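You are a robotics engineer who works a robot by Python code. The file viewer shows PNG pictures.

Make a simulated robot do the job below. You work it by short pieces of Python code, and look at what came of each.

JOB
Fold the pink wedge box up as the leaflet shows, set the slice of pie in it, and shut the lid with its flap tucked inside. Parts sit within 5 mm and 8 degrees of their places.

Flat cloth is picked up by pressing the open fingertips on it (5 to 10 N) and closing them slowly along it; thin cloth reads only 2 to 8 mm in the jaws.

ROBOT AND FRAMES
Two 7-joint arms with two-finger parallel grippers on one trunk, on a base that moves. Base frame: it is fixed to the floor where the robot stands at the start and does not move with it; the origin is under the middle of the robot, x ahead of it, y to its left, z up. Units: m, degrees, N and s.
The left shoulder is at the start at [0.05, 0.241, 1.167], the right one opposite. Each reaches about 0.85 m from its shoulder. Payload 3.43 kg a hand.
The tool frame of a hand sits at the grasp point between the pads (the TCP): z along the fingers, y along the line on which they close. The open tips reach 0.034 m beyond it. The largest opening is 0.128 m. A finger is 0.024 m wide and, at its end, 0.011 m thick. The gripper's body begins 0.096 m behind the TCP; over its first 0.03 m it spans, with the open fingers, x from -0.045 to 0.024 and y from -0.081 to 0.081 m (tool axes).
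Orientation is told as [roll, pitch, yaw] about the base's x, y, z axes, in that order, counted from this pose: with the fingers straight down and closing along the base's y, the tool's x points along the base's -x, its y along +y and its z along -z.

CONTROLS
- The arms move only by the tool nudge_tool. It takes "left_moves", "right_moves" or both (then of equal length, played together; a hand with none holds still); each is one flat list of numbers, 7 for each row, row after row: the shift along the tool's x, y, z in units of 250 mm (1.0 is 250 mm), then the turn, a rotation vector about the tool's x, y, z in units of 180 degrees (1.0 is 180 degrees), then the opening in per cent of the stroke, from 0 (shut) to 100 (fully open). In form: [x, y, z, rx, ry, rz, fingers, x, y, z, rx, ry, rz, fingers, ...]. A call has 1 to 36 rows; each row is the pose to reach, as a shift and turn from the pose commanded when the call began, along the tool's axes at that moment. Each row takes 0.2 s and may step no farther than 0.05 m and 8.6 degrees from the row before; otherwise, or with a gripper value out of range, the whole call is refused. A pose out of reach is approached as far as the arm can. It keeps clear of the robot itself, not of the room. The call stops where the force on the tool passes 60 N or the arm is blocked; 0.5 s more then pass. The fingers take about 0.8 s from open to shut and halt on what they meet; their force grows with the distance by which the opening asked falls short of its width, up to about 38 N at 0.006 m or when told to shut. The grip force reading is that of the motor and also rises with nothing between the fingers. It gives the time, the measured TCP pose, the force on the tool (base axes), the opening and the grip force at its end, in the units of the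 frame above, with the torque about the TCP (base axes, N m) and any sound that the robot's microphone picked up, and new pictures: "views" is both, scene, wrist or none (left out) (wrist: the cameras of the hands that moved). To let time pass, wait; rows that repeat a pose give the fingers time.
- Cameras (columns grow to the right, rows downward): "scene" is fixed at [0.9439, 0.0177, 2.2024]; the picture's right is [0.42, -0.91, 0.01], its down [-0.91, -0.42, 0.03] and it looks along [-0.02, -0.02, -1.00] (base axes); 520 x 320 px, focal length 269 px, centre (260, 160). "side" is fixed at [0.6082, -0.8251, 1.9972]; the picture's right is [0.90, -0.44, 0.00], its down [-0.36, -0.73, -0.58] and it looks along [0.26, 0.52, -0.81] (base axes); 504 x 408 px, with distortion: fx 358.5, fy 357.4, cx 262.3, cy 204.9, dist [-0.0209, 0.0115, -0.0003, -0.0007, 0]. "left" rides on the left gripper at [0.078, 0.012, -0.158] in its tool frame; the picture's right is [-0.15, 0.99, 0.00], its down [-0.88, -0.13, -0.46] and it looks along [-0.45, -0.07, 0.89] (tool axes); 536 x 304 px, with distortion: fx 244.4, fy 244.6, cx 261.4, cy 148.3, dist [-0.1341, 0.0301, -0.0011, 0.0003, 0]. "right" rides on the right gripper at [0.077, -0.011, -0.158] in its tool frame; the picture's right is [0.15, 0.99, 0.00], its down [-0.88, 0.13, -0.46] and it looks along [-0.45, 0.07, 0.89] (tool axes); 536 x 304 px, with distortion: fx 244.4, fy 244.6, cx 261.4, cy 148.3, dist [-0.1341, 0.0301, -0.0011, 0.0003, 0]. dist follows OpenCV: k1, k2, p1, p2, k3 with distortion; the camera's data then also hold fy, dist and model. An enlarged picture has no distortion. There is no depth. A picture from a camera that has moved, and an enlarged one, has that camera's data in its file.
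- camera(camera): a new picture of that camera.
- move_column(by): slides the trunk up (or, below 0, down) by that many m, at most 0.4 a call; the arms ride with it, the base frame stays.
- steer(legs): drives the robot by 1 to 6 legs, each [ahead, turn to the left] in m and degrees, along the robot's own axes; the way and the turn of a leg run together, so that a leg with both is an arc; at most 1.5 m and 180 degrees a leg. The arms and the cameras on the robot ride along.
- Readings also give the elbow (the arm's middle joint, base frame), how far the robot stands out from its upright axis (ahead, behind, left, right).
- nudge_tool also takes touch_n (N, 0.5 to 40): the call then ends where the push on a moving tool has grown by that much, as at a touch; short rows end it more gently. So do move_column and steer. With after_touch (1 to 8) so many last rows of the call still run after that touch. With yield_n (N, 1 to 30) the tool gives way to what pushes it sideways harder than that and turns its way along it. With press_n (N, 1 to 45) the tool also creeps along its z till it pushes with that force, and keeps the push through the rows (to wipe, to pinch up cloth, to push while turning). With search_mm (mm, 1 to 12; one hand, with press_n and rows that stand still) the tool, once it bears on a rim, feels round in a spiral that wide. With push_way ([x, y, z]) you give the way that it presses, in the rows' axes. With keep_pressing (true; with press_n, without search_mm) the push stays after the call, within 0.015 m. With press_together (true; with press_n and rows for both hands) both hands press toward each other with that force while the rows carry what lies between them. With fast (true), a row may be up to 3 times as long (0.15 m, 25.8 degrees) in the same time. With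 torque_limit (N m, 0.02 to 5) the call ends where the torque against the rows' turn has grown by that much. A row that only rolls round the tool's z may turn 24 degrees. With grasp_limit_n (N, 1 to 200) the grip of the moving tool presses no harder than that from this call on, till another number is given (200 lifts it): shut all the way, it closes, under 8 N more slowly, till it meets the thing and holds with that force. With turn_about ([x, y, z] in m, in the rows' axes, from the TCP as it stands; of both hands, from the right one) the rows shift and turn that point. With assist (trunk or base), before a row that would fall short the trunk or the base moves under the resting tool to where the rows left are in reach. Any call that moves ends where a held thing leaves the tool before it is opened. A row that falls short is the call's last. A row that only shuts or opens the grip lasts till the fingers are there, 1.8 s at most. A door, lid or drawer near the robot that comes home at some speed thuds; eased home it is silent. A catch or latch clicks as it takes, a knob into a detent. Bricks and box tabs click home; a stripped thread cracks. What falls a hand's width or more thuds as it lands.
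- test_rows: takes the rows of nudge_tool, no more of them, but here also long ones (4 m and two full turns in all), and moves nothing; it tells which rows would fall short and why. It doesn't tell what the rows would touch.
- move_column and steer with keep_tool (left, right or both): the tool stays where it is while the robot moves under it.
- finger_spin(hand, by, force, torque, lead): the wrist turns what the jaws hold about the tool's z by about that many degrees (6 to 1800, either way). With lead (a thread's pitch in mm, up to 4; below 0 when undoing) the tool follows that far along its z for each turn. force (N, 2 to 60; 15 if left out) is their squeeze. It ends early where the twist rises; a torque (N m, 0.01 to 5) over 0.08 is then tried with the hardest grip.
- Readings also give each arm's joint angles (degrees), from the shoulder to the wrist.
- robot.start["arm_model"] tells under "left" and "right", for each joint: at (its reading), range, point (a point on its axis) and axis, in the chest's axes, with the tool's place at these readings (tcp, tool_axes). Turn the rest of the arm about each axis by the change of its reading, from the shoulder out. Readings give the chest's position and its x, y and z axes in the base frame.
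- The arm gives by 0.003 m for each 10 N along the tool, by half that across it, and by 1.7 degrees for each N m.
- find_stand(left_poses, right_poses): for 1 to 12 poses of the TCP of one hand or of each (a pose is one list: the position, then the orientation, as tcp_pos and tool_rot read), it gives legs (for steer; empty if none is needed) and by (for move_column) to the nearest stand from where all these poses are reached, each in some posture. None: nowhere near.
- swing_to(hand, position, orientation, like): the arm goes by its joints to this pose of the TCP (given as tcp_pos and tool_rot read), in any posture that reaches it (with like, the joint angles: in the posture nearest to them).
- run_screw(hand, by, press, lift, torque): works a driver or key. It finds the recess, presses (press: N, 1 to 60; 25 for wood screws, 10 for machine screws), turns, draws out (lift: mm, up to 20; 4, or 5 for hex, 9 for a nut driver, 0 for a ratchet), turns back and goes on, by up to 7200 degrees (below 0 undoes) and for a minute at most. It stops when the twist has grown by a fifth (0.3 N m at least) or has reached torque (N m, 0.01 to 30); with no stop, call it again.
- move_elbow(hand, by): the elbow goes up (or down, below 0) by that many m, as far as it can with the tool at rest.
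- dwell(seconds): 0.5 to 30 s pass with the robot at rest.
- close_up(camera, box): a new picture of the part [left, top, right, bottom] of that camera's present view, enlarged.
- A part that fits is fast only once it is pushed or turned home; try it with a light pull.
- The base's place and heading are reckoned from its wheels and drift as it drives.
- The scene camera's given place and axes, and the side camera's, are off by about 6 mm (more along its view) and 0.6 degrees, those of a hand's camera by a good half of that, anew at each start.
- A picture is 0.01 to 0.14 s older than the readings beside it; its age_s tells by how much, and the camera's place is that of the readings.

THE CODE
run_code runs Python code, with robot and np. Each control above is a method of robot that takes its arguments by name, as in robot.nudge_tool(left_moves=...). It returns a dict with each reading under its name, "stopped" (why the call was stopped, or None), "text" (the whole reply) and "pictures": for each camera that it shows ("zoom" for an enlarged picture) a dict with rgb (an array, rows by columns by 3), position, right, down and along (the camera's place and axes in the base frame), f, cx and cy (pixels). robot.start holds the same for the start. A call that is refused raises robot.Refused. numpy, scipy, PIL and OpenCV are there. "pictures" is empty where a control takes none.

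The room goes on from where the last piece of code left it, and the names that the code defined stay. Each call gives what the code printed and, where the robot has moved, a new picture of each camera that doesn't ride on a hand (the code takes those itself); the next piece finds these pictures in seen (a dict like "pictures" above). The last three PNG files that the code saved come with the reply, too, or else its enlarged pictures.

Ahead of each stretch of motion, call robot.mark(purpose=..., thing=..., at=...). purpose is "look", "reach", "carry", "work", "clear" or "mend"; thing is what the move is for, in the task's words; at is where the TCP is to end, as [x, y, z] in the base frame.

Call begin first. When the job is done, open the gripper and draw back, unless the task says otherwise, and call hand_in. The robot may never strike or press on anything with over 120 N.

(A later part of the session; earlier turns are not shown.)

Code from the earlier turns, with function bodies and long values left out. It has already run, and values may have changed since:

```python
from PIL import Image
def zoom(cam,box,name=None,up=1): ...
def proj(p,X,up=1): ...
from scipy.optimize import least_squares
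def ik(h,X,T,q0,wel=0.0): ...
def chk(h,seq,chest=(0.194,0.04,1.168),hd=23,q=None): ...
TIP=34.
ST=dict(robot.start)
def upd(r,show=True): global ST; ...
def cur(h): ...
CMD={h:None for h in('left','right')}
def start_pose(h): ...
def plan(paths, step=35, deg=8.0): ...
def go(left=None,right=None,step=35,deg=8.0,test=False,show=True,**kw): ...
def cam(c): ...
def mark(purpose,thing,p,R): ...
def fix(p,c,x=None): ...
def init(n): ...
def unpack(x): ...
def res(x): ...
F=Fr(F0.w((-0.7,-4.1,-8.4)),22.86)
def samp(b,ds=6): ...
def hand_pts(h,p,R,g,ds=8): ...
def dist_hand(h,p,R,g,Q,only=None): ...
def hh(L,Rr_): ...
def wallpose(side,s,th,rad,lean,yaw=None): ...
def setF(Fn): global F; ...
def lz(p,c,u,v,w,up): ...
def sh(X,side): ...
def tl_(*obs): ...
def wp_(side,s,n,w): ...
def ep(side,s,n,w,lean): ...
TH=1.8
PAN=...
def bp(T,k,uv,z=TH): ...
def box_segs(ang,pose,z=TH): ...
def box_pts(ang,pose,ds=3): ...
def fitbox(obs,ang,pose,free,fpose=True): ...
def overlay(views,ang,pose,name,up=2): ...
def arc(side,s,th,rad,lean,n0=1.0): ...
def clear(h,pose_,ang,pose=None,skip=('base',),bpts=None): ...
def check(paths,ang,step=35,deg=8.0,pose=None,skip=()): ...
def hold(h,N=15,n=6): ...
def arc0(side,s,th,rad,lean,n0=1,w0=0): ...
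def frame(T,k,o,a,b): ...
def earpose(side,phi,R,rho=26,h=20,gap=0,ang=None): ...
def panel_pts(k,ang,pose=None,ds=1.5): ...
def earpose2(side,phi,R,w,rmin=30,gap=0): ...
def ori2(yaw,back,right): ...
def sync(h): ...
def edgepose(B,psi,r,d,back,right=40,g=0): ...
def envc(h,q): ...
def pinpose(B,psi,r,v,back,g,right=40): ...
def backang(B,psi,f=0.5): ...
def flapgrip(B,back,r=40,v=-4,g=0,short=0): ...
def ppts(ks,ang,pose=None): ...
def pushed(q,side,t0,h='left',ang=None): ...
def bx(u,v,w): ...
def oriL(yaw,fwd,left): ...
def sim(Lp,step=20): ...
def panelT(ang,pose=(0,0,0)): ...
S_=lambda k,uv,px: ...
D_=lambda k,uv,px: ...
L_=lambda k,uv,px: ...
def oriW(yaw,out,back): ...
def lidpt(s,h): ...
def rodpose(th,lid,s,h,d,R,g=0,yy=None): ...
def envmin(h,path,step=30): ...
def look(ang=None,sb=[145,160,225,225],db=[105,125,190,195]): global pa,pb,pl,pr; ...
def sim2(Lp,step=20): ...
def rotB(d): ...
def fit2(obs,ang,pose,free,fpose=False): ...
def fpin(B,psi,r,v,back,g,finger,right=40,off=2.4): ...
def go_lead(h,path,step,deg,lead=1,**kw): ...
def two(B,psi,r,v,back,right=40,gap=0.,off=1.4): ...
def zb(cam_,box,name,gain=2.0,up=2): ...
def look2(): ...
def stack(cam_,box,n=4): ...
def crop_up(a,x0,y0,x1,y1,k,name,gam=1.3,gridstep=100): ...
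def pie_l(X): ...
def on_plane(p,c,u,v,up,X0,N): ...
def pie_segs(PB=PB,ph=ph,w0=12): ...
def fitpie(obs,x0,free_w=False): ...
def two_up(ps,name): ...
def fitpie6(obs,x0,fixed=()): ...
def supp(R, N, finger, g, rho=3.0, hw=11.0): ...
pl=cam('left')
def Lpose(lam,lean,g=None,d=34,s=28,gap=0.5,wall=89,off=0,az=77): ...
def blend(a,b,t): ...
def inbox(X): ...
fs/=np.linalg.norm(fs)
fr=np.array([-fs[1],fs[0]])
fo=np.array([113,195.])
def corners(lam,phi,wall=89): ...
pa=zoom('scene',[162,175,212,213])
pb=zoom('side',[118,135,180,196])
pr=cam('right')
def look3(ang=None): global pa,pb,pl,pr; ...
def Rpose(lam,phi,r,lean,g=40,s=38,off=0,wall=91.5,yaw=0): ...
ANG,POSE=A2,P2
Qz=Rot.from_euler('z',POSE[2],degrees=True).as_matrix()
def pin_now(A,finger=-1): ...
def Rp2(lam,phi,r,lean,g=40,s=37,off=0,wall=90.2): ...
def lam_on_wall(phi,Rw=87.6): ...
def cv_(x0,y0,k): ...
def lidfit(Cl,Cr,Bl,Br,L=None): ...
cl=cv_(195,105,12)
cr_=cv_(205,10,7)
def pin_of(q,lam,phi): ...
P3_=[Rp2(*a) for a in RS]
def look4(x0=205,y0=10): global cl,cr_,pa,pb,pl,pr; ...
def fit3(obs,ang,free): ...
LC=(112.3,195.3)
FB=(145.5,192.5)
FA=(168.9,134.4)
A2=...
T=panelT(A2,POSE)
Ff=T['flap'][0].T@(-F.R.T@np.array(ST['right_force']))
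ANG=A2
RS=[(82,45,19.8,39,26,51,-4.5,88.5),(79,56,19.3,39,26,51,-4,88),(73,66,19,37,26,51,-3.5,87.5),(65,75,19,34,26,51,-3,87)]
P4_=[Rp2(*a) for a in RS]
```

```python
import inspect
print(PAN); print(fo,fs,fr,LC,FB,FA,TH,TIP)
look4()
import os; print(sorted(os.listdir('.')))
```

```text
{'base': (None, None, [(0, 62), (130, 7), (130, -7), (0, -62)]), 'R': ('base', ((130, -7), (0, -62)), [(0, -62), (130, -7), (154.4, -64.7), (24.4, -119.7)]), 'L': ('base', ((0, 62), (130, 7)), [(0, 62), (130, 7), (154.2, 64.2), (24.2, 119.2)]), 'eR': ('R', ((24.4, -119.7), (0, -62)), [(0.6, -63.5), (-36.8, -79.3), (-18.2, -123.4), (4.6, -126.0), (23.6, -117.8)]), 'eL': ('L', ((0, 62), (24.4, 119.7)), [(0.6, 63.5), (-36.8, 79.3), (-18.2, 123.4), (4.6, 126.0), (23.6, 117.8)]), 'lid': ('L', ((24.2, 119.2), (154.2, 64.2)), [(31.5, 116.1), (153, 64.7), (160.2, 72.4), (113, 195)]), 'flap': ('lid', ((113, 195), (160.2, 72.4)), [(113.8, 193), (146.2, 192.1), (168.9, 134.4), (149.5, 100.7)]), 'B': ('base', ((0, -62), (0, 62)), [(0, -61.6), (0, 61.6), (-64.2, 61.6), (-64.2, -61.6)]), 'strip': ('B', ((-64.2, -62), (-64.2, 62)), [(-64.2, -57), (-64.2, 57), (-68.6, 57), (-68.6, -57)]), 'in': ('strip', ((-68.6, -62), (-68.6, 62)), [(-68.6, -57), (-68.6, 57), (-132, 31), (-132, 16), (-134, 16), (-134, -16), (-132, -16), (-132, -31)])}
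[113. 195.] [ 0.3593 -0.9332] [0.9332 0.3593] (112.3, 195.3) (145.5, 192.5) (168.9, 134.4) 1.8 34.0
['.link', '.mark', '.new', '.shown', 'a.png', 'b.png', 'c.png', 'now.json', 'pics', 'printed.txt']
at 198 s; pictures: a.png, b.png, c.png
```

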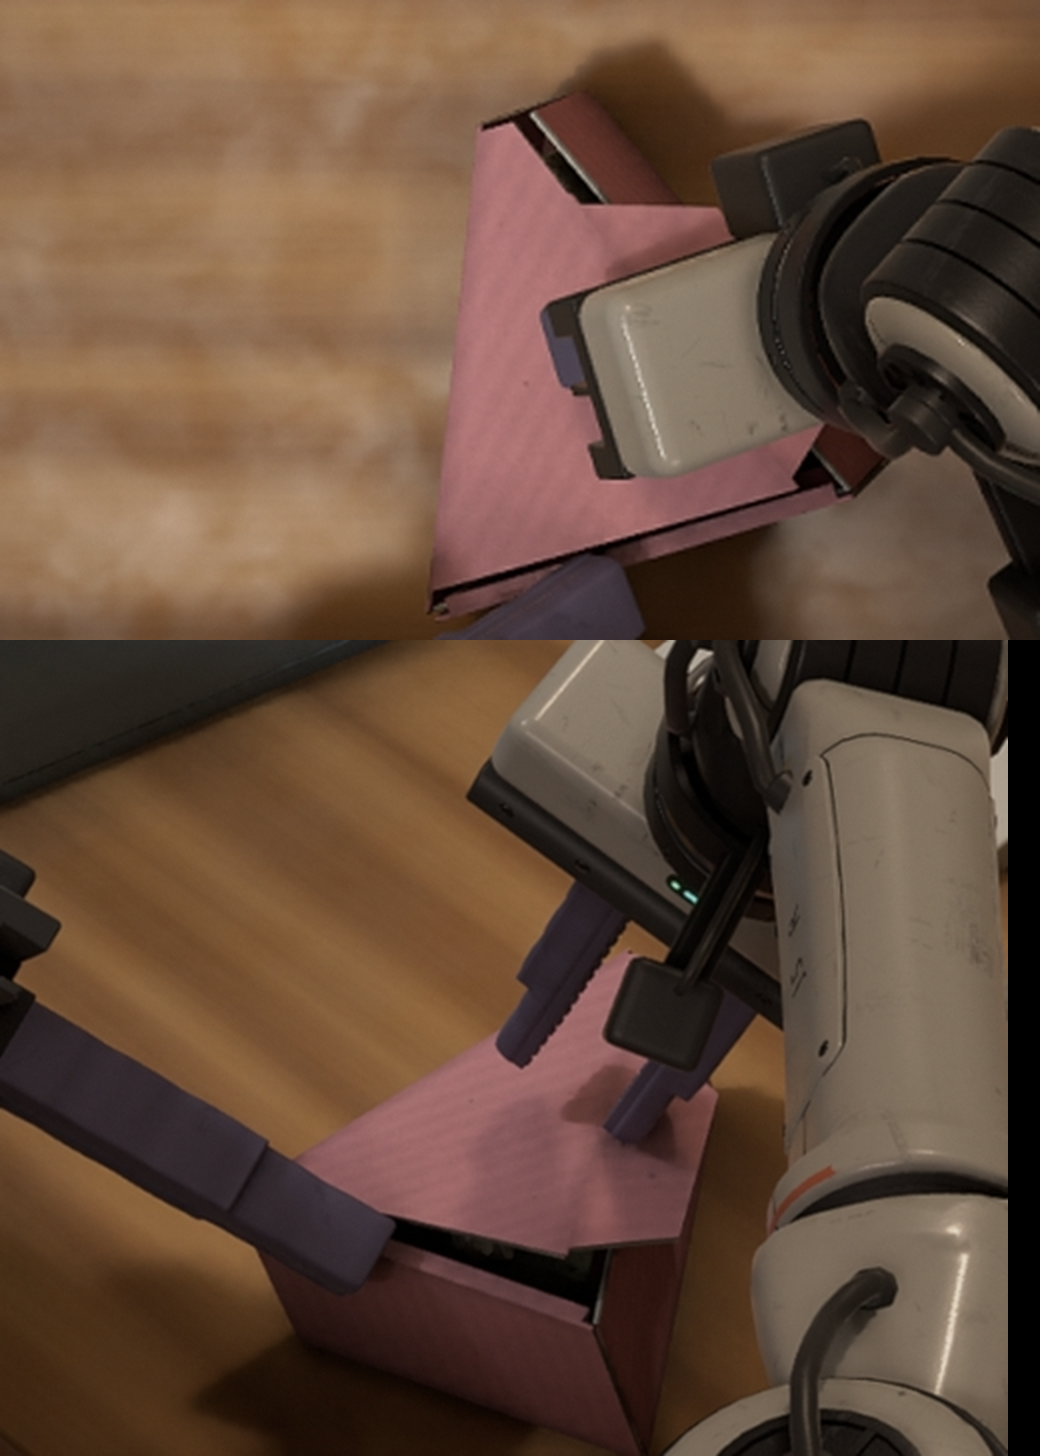

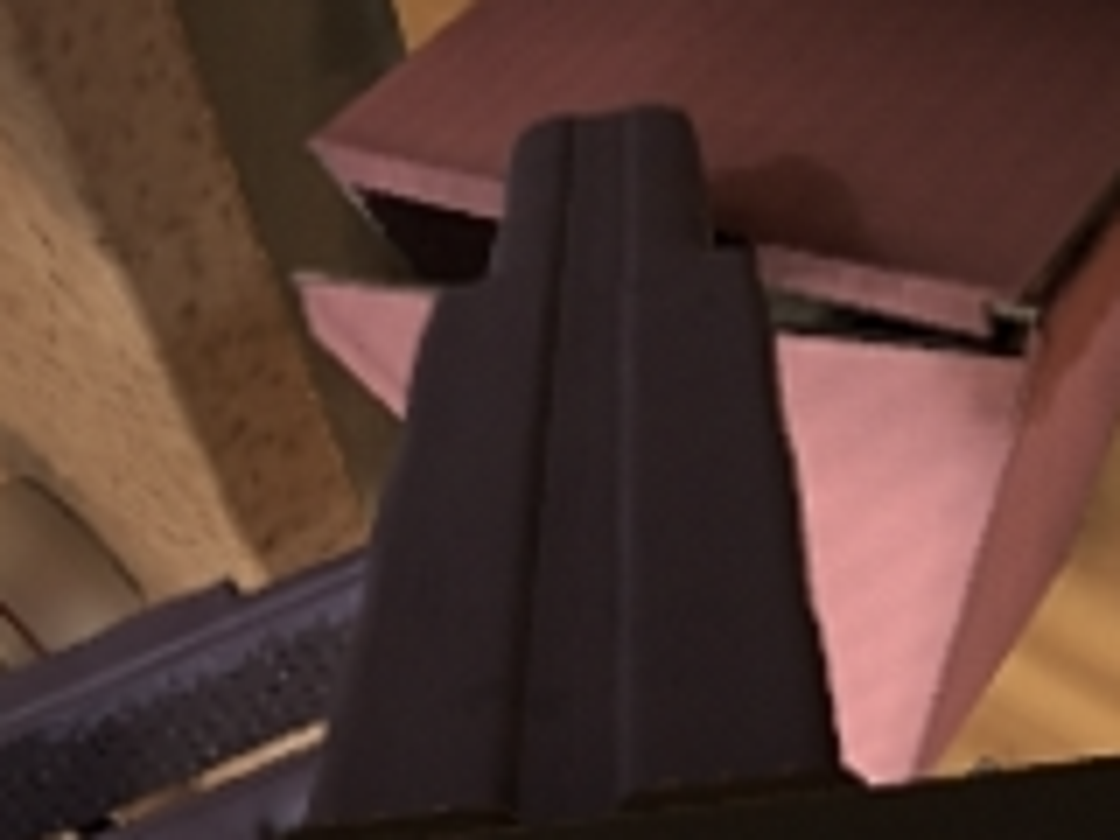

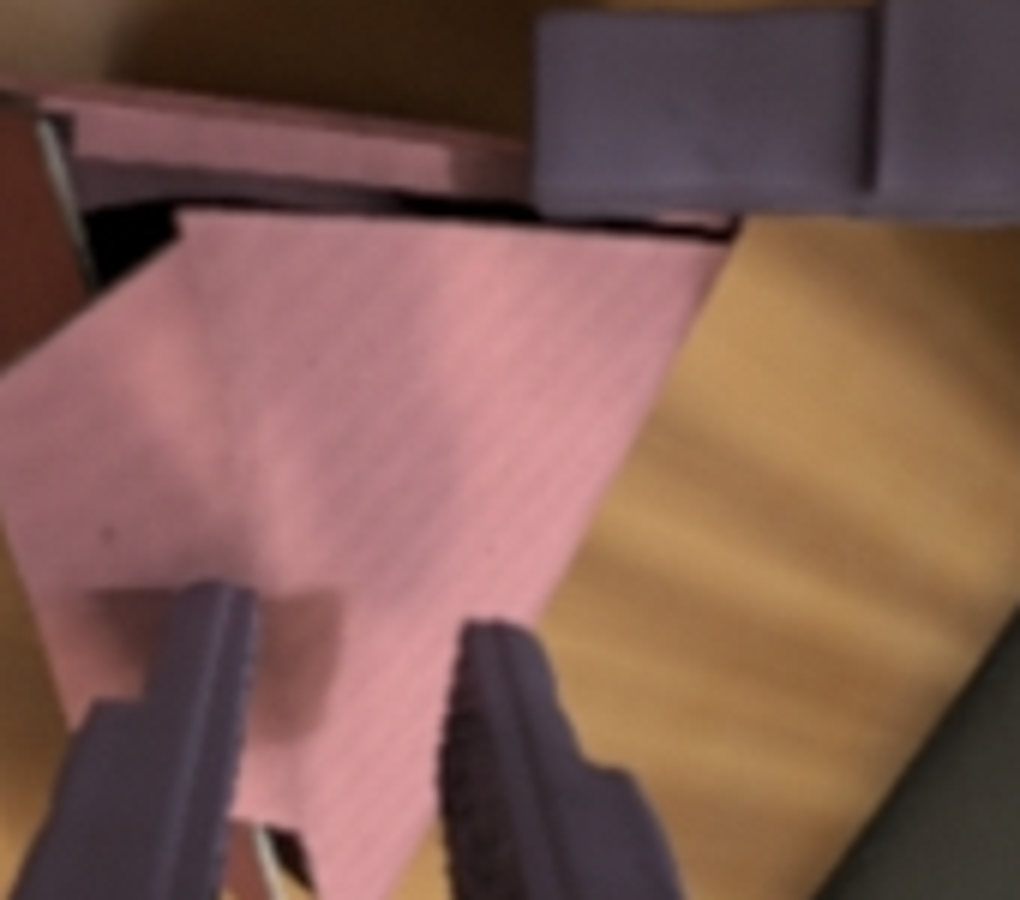

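```python
ps=cam('scene'); pd_=cam('side')
Image.fromarray(np.asarray(ps['rgb']).astype(np.uint8)).resize((1560,960),Image.LANCZOS).save('a.png')
Image.fromarray(np.asarray(pd_['rgb']).astype(np.uint8)).resize((1260,1020),Image.LANCZOS).save('b.png')
print({k:v for k,v in ST.items() if k not in('pictures','text')})
print(os.listdir('pics')[:10], len(os.listdir('pics')))
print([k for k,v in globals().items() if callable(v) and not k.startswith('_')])
```

```text
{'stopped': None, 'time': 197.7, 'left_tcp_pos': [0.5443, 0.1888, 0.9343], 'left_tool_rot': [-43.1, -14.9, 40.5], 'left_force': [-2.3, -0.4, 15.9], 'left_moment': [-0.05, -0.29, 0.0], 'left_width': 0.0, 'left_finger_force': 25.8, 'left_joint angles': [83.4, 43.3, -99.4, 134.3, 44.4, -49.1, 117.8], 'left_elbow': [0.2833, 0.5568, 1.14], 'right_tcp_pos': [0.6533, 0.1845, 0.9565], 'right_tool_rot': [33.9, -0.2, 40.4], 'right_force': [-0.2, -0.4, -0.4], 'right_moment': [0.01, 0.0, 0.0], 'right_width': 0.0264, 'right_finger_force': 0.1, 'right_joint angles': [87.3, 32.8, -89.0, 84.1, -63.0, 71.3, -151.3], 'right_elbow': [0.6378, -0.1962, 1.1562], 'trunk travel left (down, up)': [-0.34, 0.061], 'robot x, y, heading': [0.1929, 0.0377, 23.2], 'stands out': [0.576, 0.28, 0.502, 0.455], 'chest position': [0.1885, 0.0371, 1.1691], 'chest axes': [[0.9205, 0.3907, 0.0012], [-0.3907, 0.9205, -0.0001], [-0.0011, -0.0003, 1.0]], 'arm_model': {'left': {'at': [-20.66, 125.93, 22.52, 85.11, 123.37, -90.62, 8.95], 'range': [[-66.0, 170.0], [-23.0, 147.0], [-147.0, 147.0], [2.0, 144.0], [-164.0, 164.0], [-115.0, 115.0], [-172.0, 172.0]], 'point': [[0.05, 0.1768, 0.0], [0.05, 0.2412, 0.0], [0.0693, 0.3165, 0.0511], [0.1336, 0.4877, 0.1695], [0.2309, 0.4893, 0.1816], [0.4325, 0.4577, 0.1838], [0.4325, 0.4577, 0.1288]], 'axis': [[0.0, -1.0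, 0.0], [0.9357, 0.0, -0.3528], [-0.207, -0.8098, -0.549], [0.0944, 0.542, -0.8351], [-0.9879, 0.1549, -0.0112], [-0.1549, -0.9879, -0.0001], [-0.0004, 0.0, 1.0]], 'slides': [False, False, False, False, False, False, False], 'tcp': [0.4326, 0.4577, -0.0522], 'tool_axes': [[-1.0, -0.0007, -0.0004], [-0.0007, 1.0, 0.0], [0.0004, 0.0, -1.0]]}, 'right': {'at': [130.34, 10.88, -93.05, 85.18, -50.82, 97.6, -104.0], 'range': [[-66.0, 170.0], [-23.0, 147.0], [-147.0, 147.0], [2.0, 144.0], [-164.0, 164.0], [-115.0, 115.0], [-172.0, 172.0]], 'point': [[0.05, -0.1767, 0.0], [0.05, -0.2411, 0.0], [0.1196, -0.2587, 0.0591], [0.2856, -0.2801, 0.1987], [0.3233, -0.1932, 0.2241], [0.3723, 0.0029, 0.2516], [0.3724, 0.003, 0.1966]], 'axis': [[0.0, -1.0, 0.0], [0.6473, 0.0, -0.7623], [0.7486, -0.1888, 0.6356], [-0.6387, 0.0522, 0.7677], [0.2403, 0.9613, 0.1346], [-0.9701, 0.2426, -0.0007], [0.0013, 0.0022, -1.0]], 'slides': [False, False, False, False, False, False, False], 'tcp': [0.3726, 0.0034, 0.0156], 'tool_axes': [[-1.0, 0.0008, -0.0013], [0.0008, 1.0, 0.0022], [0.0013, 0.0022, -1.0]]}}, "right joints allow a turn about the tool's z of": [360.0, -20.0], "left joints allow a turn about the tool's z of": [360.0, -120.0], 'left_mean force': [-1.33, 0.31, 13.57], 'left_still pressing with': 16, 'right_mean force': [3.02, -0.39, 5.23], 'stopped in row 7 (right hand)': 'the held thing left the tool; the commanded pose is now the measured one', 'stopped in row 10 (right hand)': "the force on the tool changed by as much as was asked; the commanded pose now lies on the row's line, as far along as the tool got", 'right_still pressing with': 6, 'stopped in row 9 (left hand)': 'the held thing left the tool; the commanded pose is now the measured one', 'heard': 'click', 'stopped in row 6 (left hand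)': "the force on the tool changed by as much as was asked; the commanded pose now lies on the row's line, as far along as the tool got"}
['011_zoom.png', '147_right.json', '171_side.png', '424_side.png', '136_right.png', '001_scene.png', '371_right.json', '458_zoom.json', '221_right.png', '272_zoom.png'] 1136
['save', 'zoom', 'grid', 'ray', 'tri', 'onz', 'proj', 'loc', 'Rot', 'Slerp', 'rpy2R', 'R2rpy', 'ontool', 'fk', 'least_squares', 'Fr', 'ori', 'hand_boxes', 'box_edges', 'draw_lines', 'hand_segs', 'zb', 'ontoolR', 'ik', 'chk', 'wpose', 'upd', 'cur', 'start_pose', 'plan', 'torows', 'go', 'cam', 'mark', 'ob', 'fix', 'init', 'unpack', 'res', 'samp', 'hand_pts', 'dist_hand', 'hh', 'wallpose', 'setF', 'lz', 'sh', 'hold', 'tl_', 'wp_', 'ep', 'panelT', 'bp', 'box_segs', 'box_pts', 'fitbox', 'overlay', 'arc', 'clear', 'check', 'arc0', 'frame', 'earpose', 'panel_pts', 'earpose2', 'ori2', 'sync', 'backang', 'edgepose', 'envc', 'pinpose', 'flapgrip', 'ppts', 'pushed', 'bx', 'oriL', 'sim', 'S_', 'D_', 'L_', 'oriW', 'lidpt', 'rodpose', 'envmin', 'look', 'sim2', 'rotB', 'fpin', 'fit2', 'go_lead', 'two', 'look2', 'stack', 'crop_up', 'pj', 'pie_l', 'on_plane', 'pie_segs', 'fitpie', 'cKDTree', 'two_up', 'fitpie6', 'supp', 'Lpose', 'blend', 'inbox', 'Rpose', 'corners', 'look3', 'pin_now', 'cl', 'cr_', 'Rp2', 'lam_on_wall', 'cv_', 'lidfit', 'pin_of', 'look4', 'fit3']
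at 198 s; pictures: a.png, b.png
```

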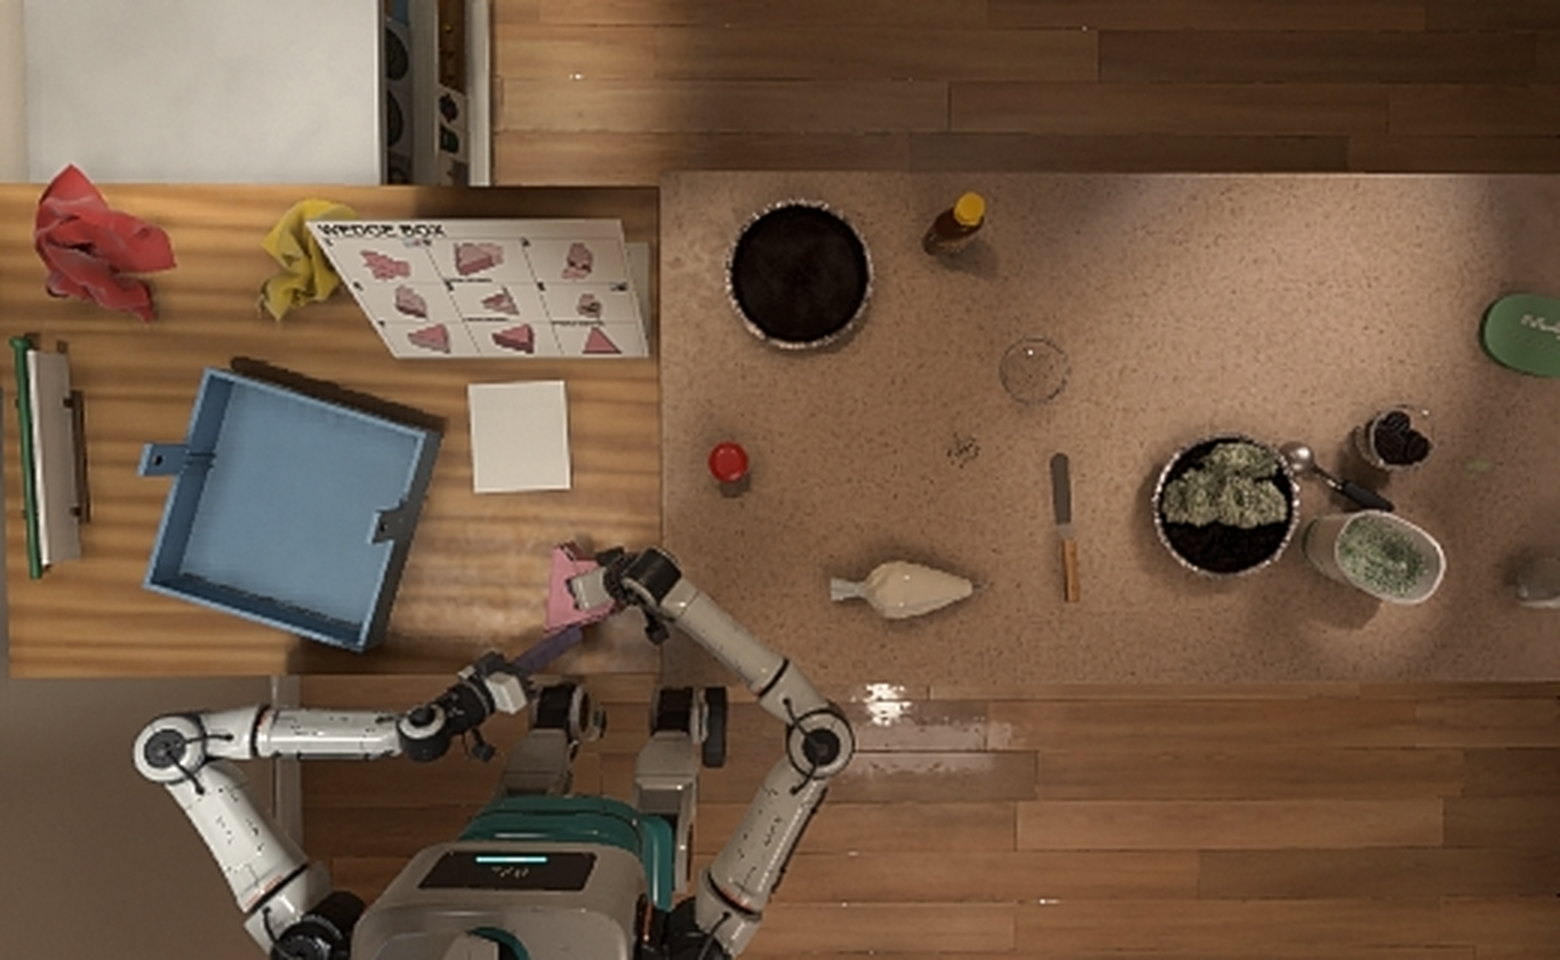

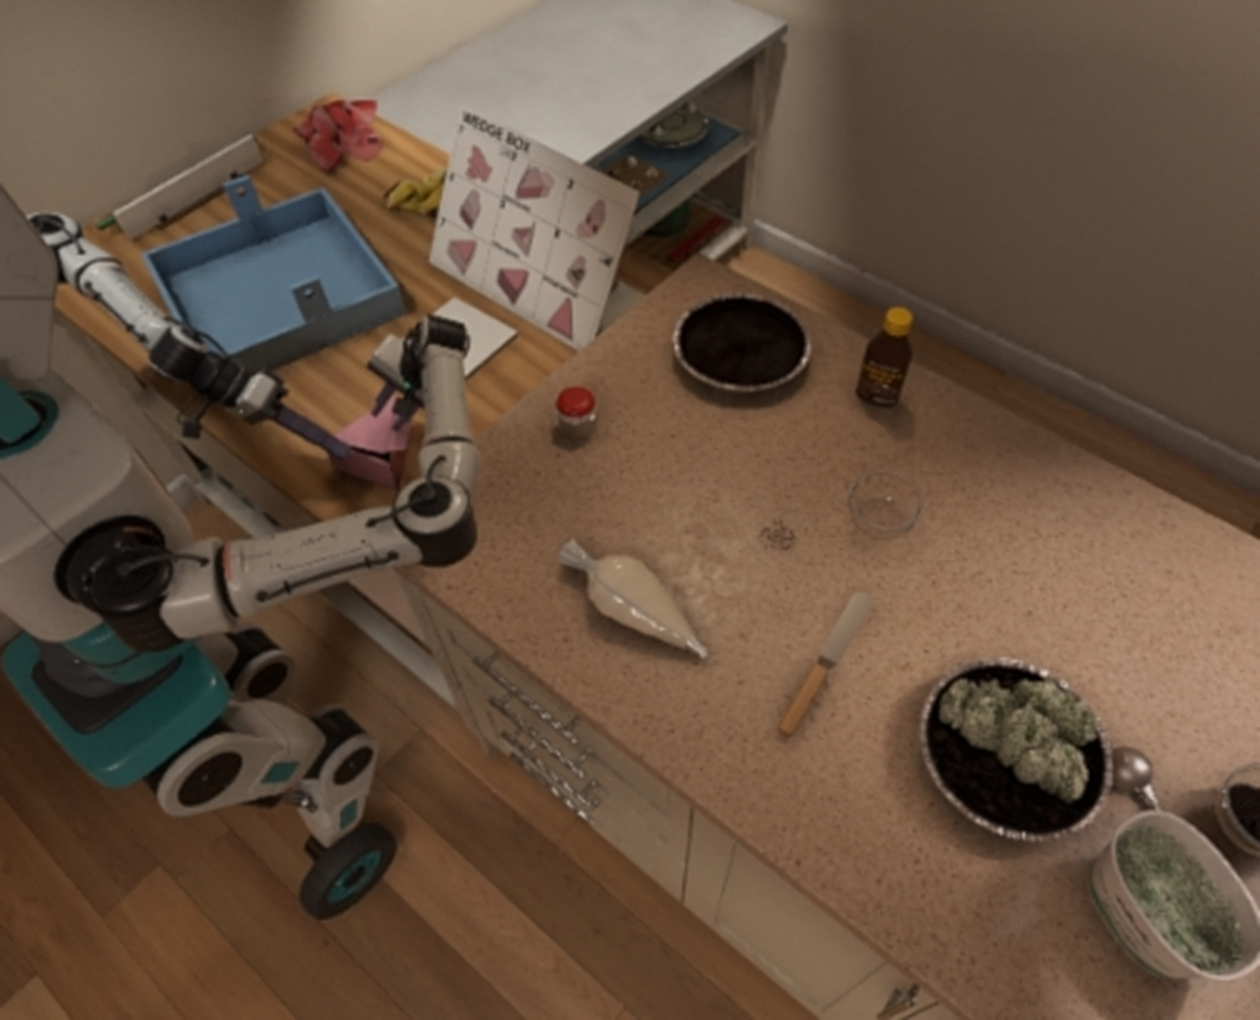

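```python
p1=zoom('scene',[120,102,218,122],'a.png',3); p2=zoom('side',[168,88,244,140],'b.png',3)
```

```text
at 198 s; pictures: a.png, b.png
```

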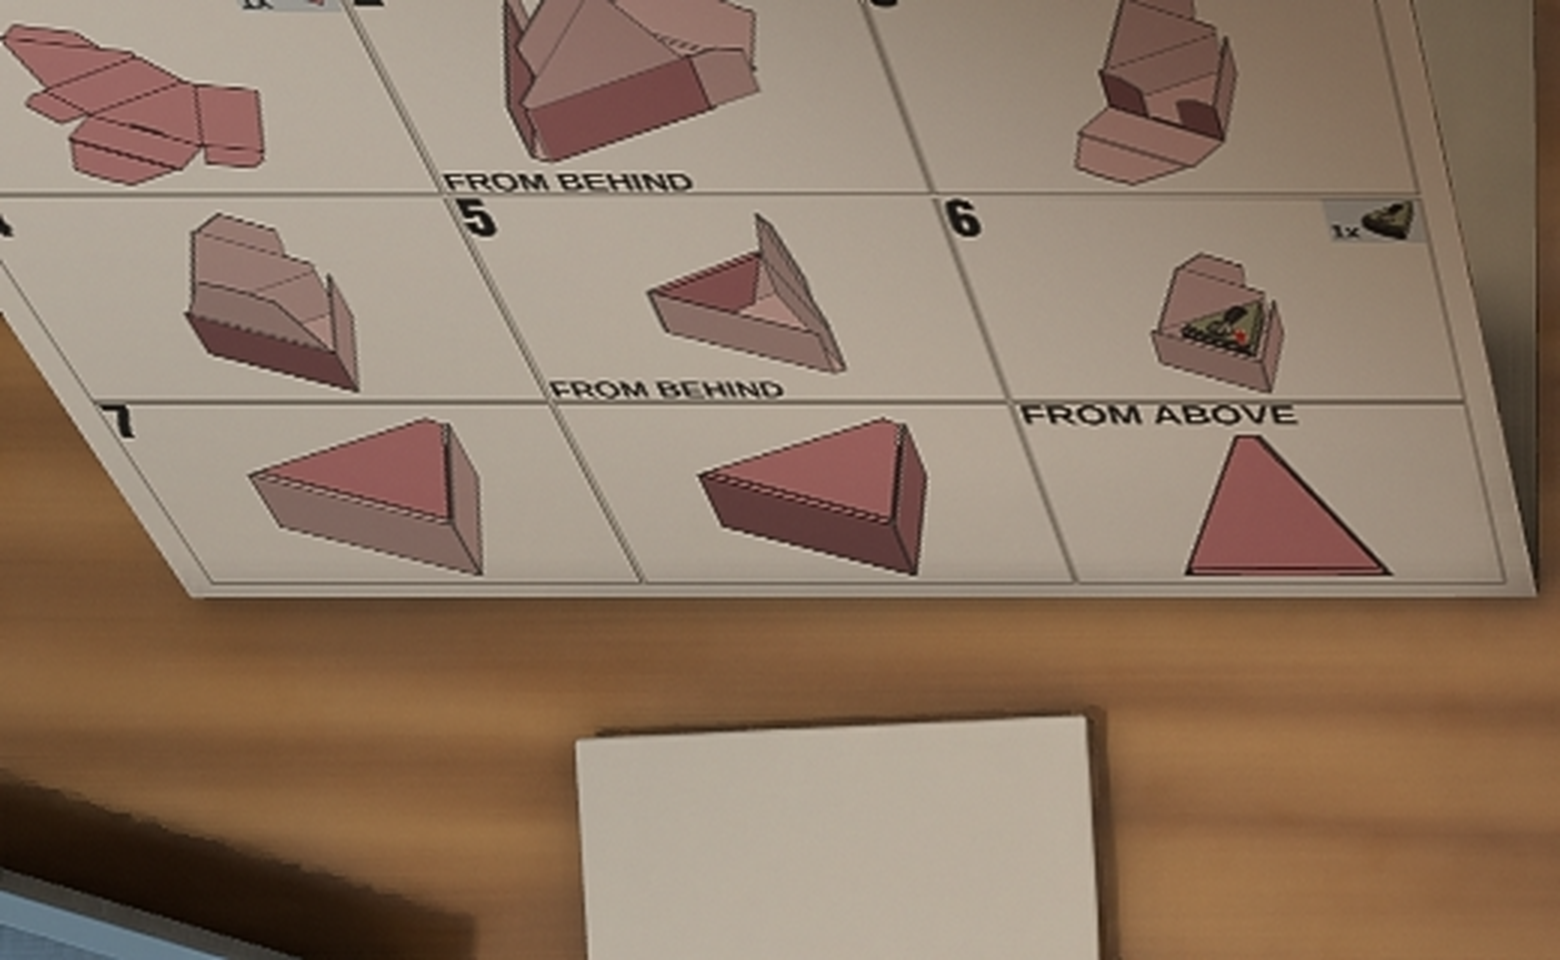

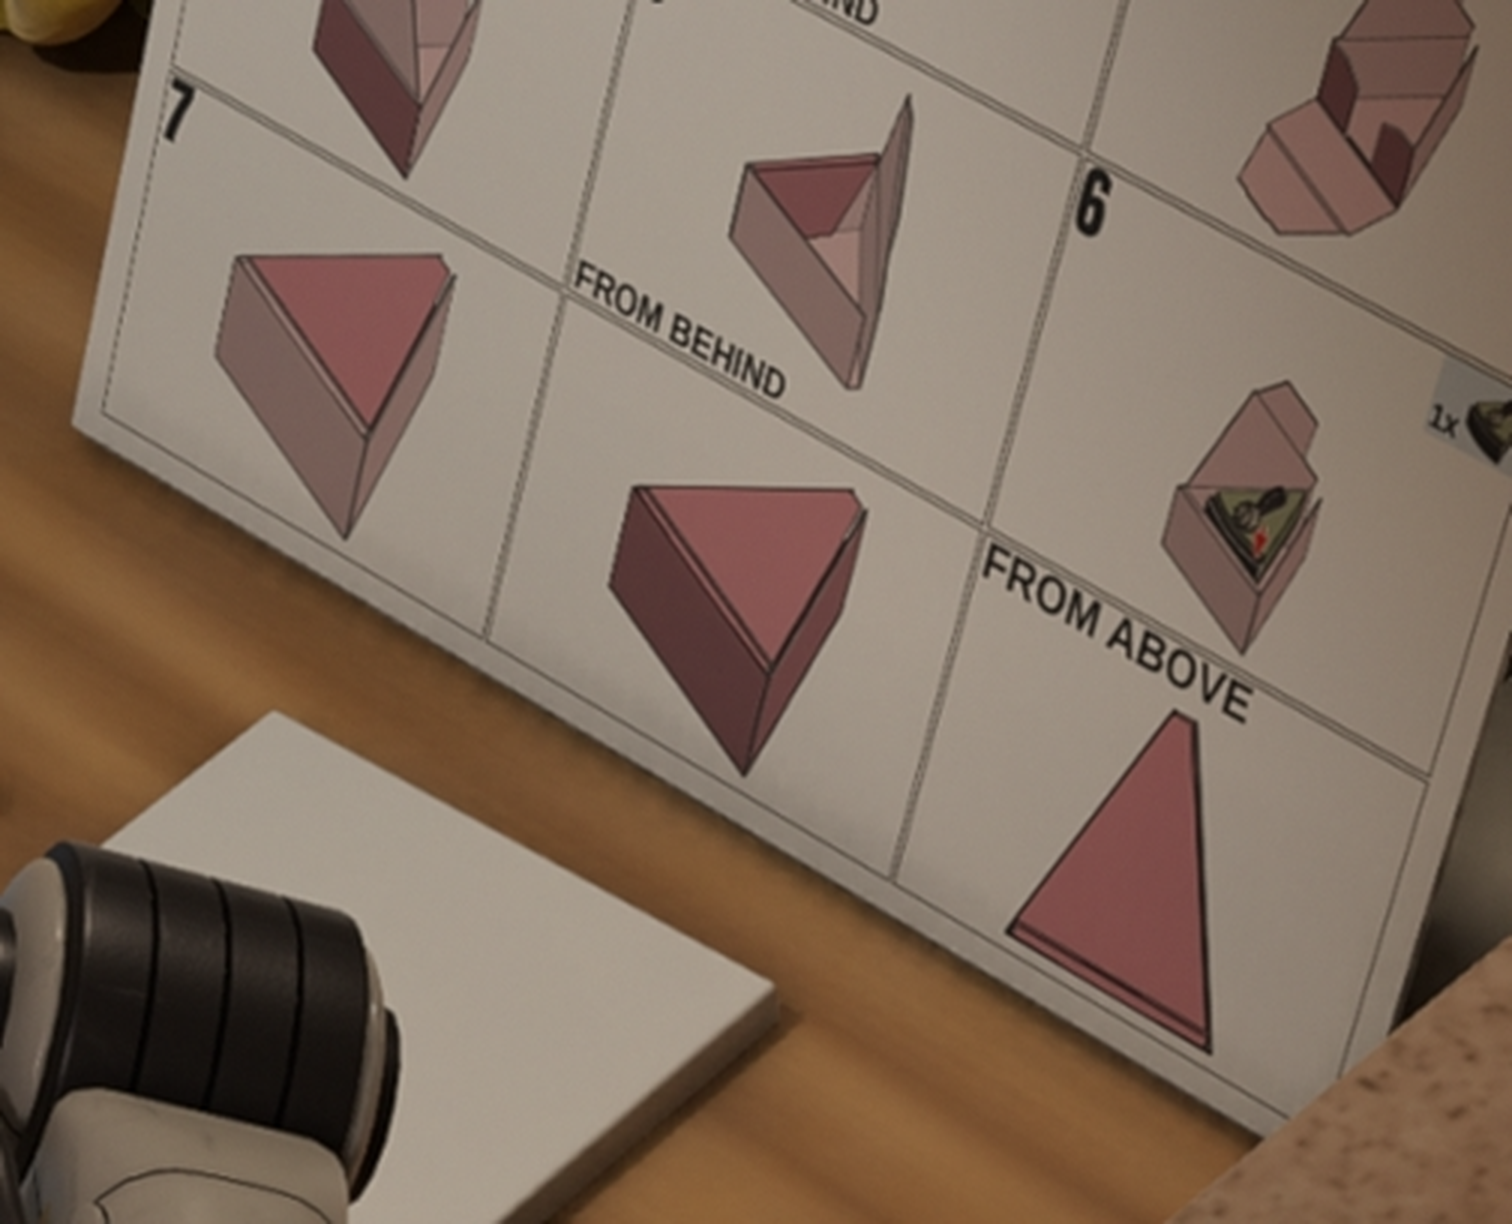

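```python
import json,glob
fs_=sorted(glob.glob('pics/*.png'),key=lambda s:int(os.path.basename(s).split('_')[0]))
print([os.path.basename(f) for f in fs_[-45:]])
print(open(fs_[-12].replace('.png','.json')).read()[:600])
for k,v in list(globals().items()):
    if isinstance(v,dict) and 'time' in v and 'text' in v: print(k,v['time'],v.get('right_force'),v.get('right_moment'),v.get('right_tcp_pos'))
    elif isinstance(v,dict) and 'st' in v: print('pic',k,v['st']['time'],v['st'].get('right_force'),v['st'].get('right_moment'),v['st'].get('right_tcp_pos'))
print([(phi,lam_on_wall(phi,87.6),lam_on_wall(phi,90),lam_on_wall(phi,92)) for phi in (15,25,33,45,55,65,75,85)])
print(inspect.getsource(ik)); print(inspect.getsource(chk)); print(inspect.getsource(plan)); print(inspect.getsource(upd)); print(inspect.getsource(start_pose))
```

```text
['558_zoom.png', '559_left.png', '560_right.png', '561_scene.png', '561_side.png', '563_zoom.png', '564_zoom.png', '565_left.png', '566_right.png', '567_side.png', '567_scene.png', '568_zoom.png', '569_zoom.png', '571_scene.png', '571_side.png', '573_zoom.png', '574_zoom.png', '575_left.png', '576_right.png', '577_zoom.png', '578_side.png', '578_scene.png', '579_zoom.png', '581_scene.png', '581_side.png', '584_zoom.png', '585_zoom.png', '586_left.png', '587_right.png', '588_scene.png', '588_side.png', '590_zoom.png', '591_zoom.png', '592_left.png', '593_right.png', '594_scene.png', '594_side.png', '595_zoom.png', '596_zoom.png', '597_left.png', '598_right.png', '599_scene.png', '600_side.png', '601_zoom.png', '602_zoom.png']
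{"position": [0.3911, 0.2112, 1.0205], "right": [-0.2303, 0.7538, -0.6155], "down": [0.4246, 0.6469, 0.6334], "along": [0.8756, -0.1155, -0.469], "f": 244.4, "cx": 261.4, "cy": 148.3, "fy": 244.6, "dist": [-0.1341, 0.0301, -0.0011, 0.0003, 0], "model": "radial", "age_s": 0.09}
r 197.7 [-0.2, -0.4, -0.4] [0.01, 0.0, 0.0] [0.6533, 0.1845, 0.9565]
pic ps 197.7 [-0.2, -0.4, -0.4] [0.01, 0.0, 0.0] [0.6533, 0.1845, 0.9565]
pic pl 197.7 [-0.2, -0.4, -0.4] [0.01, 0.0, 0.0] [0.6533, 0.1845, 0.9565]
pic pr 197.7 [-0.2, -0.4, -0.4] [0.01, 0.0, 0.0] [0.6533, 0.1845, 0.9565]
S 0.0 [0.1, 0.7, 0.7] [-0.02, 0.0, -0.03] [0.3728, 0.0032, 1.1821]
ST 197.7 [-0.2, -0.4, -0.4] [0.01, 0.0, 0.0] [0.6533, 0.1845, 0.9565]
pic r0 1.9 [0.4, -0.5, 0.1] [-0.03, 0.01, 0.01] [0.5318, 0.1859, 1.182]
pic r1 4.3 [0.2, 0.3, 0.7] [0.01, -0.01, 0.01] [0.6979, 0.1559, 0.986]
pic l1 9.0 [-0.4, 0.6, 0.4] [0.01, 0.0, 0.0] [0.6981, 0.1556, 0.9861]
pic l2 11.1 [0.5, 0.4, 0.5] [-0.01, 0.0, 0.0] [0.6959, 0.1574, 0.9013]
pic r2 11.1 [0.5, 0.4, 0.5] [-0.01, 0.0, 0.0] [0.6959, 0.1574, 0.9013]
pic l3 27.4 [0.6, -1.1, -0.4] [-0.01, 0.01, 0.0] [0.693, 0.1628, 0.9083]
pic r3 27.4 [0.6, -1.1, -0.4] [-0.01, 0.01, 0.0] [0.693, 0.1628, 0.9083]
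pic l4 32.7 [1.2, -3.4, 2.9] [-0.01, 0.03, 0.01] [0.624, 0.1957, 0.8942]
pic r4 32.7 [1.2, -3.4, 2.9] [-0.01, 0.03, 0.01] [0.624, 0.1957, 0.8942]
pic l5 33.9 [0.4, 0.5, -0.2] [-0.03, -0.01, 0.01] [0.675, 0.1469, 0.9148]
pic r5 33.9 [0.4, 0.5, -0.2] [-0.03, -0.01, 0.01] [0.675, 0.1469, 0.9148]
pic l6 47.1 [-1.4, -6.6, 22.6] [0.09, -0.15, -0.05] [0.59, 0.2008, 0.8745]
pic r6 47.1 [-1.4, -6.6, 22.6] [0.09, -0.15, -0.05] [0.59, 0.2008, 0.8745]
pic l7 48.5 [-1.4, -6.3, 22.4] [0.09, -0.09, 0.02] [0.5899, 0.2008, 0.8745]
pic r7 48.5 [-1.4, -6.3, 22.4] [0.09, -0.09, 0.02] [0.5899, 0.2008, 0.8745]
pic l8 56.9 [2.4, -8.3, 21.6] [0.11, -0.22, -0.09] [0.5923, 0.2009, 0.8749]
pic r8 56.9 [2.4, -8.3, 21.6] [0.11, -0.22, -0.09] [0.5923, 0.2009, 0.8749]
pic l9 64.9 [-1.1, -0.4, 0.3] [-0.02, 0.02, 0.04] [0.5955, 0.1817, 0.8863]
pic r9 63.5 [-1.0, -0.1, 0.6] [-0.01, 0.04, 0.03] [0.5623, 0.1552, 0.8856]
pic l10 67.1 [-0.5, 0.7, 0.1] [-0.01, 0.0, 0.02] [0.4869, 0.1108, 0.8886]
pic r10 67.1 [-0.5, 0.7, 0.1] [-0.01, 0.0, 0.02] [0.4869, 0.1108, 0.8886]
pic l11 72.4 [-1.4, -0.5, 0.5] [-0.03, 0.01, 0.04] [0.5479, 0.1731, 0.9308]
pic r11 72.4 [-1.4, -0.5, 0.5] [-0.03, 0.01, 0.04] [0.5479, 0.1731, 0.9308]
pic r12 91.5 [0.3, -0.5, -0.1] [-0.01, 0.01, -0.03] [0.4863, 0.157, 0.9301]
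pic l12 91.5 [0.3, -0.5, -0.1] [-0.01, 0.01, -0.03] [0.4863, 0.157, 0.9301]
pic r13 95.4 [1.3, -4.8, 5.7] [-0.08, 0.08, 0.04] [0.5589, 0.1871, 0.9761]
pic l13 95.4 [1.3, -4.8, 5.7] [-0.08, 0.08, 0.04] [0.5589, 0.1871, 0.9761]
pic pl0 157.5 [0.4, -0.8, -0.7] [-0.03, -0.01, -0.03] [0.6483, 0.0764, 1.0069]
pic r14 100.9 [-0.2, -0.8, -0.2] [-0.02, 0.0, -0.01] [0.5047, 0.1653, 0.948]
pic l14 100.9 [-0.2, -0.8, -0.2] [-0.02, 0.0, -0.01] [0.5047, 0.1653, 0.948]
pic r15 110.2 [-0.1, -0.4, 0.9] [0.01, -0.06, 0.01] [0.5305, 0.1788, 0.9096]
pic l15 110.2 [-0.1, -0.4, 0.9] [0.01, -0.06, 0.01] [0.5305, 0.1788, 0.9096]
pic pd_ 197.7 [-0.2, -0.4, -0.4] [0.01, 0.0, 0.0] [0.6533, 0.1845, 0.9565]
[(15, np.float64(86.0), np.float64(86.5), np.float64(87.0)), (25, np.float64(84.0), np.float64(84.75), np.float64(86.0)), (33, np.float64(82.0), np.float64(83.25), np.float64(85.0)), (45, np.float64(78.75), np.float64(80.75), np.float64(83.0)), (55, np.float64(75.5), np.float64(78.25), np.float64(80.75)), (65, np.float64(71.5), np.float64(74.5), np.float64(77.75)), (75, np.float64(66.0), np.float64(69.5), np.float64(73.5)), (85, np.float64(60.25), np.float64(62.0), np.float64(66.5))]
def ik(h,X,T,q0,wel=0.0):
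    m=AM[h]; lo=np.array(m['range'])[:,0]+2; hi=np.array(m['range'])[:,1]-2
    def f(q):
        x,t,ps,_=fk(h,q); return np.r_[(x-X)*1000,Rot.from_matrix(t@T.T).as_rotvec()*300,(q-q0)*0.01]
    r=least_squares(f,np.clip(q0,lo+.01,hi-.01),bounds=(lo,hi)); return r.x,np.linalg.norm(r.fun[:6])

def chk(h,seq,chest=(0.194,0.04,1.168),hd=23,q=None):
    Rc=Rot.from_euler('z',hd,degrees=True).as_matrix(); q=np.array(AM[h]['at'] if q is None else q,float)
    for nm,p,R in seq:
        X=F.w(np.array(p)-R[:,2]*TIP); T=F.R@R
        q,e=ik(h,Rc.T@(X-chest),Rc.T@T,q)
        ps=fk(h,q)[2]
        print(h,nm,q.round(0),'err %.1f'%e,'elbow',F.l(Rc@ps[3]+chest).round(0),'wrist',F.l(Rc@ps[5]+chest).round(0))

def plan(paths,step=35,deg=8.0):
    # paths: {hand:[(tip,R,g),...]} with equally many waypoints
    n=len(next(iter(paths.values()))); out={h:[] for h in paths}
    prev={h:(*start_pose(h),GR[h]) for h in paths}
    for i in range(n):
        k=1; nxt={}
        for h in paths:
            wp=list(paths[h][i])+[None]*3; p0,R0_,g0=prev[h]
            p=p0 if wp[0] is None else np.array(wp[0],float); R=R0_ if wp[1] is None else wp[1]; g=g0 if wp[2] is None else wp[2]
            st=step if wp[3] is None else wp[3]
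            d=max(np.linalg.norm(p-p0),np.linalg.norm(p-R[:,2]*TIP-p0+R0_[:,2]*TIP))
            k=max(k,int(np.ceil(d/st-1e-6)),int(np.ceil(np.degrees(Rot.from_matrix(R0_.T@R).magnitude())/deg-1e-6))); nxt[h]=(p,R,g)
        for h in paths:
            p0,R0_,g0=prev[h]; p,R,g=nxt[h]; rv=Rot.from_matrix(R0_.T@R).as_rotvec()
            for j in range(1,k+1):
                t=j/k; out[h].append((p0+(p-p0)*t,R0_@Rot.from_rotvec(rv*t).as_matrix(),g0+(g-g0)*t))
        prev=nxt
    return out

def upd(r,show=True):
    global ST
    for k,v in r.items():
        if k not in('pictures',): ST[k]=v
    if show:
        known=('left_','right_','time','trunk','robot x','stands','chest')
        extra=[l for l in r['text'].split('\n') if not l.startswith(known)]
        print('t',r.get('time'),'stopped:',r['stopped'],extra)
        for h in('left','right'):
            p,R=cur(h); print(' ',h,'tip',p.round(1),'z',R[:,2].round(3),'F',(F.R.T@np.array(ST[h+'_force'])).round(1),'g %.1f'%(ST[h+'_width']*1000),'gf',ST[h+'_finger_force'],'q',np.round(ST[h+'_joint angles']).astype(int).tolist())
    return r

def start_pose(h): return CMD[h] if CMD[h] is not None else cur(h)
at 198 s; pictures: none, as the robot has not moved
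```

```python
im=[Image.open(f'pics/{n}') for n in('584_zoom.png','585_zoom.png')]
W=sum(i.width*2 for i in im); H=max(i.height*2 for i in im); o=Image.new('RGB',(W,H)); x=0
for i in im: o.paste(i.resize((i.width*2,i.height*2),Image.LANCZOS),(x,0)); x+=i.width*2
o.save('a.png')
Image.open('pics/586_left.png').crop((170,100,330,220)).resize((1120,840),Image.BICUBIC).save('b.png')
Image.open('pics/587_right.png').crop((190,10,360,160)).resize((1020,900),Image.BICUBIC).save('c.png')
j=json.load(open('pics/587_right.json')); print(j)
j2=json.load(open('pics/598_right.json'))
A1=np.array([j['right'],j['down'],j['along']]).T; A2=np.array([j2['right'],j2['down'],j2['along']]).T
p,R=cur('right'); Rr=F.R.T@A1@A2.T@F.R; p1=F.l(j['position'])+Rr@(p-F.l(j2['position'])); R1=Rr@R
print(inbox(p1),Qz.T@R1[:,2]); print([ (g,pin_of((p1,R1,g),83.2,33.2)) for g in (26,30,40)])
T=panelT(ANG,POSE)
for s in (5,37,76,101): print(s,(T['R'][0].T@(bp(T,'flap',fo+fs*s,TH/2)-T['R'][1]))[2], bp(T,'flap',fo+fs*s,TH/2)[2])
```

```text
{'position': [0.6795, 0.043, 1.0578], 'right': [-0.6125, 0.4953, 0.616], 'down': [0.7892, 0.4288, 0.4398], 'along': [-0.0463, 0.7556, -0.6534], 'f': 244.4, 'cx': 261.4, 'cy': 148.3, 'fy': 244.6, 'dist': [-0.1341, 0.0301, -0.0011, 0.0003, 0], 'model': 'radial', 'age_s': 0.088}
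[ 71.2281 -38.8324  68.9711] [ 0.0103  0.6231 -0.782 ]
[(26, array([49.7, 28.9,  2.3])), (30, array([49.2, 30.8,  2.8])), (40, array([47.9, 35.5,  4. ]))]
5 6.630449624596759 76.85732814840495
37 6.552119183513873 73.68782024639118
76 6.4566539584440825 69.82498249081193
101 6.395458301348058 67.34880444236369
at 198 s; pictures: b.png, c.png
```

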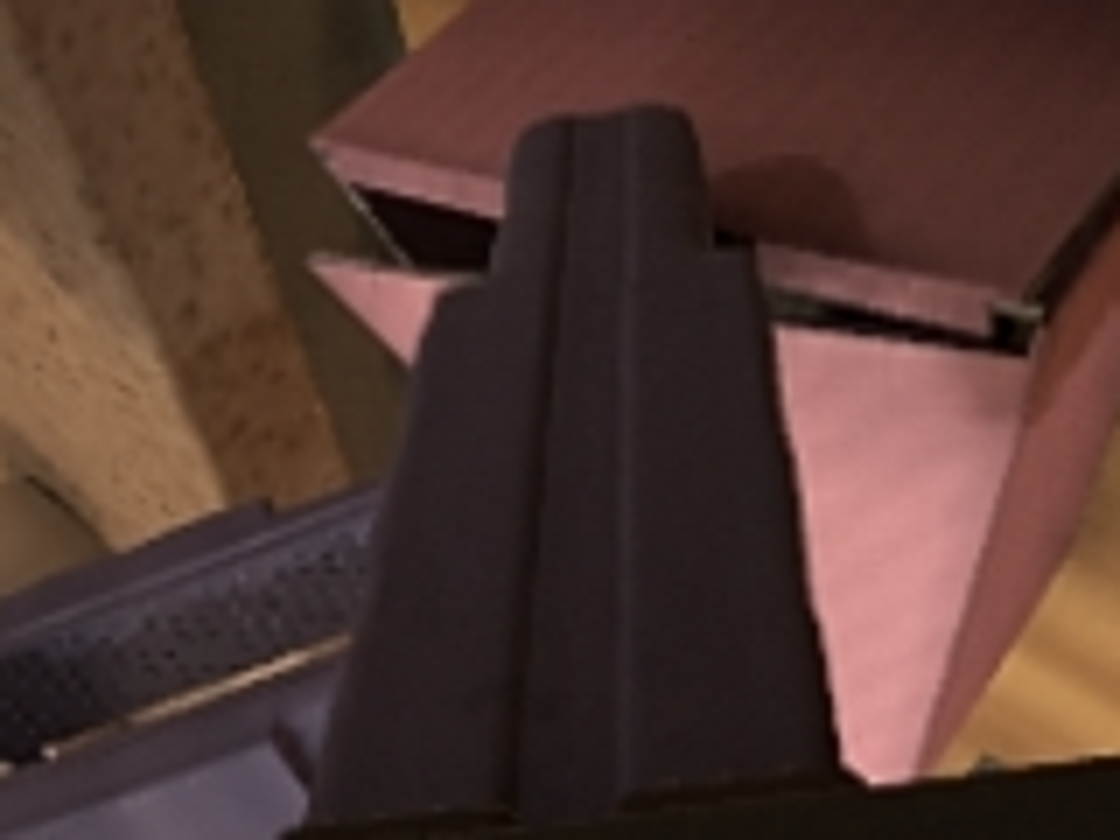

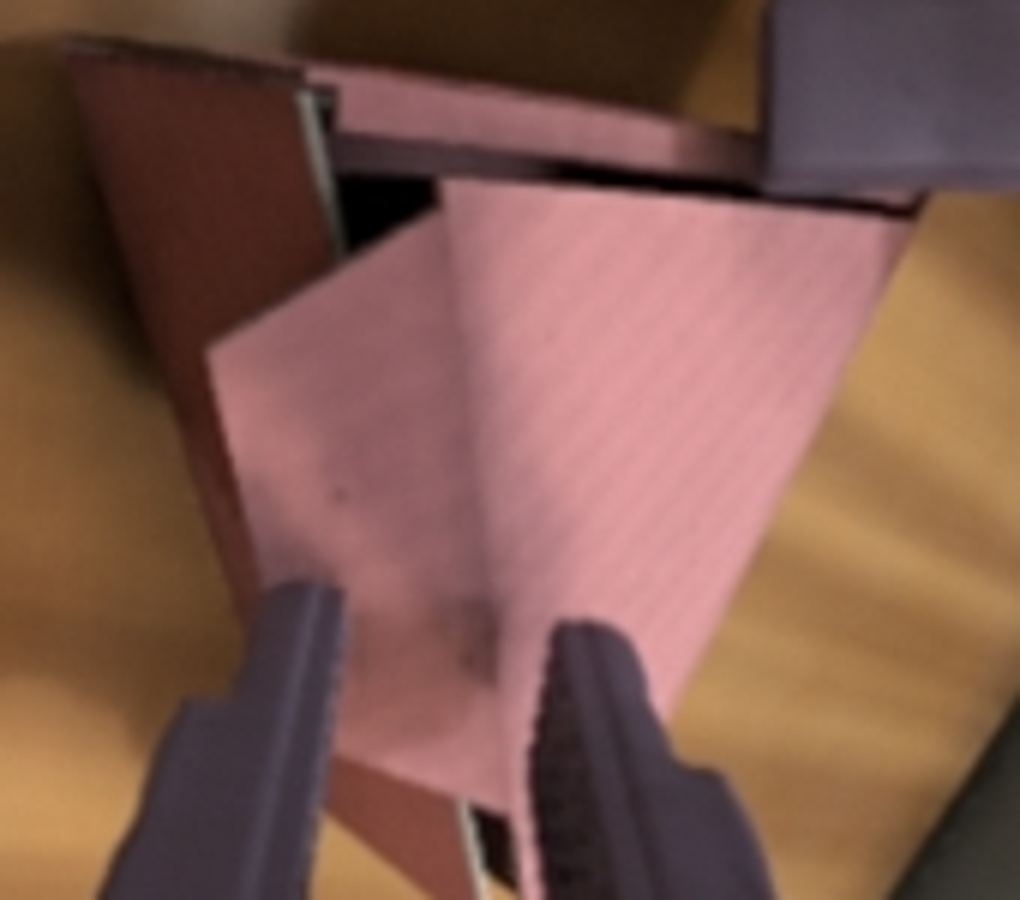

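```python
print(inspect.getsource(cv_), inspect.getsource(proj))
obs=[(pa,'scene','flap',(149.5,100.7),0,(578,204)),(pa,'scene','flap',FA,0,(722,208)),
     (pb,'side','lid',LC,0,(566,1252-640)),(pb,'side','flap',FB,0,(682,1237-640)),(pb,'side','flap',FA,0,(718,1095-640)),
     (pr,'right','lid',LC,0,cr_(175,210)),(pl,'left','lid',LC,0,cl(298,282)),
     (pa,'scene','R',(154.4,-64.7),0.9,(533,113)),(pa,'scene','L',(154.2,64.2),0,(478,127))]
A2=fit3(obs,{**ANG,'lid':80,'flap':18},['lid','flap','L','R'])
look3(A2)
```

```text
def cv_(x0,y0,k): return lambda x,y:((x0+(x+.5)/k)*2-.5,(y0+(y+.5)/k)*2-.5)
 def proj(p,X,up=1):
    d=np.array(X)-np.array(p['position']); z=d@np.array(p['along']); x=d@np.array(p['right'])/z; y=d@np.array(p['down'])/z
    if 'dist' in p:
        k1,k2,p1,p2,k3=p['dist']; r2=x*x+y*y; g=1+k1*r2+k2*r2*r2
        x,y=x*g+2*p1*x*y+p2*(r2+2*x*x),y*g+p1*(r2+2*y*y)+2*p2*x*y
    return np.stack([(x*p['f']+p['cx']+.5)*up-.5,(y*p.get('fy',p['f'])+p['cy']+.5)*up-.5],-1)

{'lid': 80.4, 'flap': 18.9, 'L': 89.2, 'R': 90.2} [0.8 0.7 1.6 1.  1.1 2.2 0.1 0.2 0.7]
at 198 s; pictures: a.png, b.png
```

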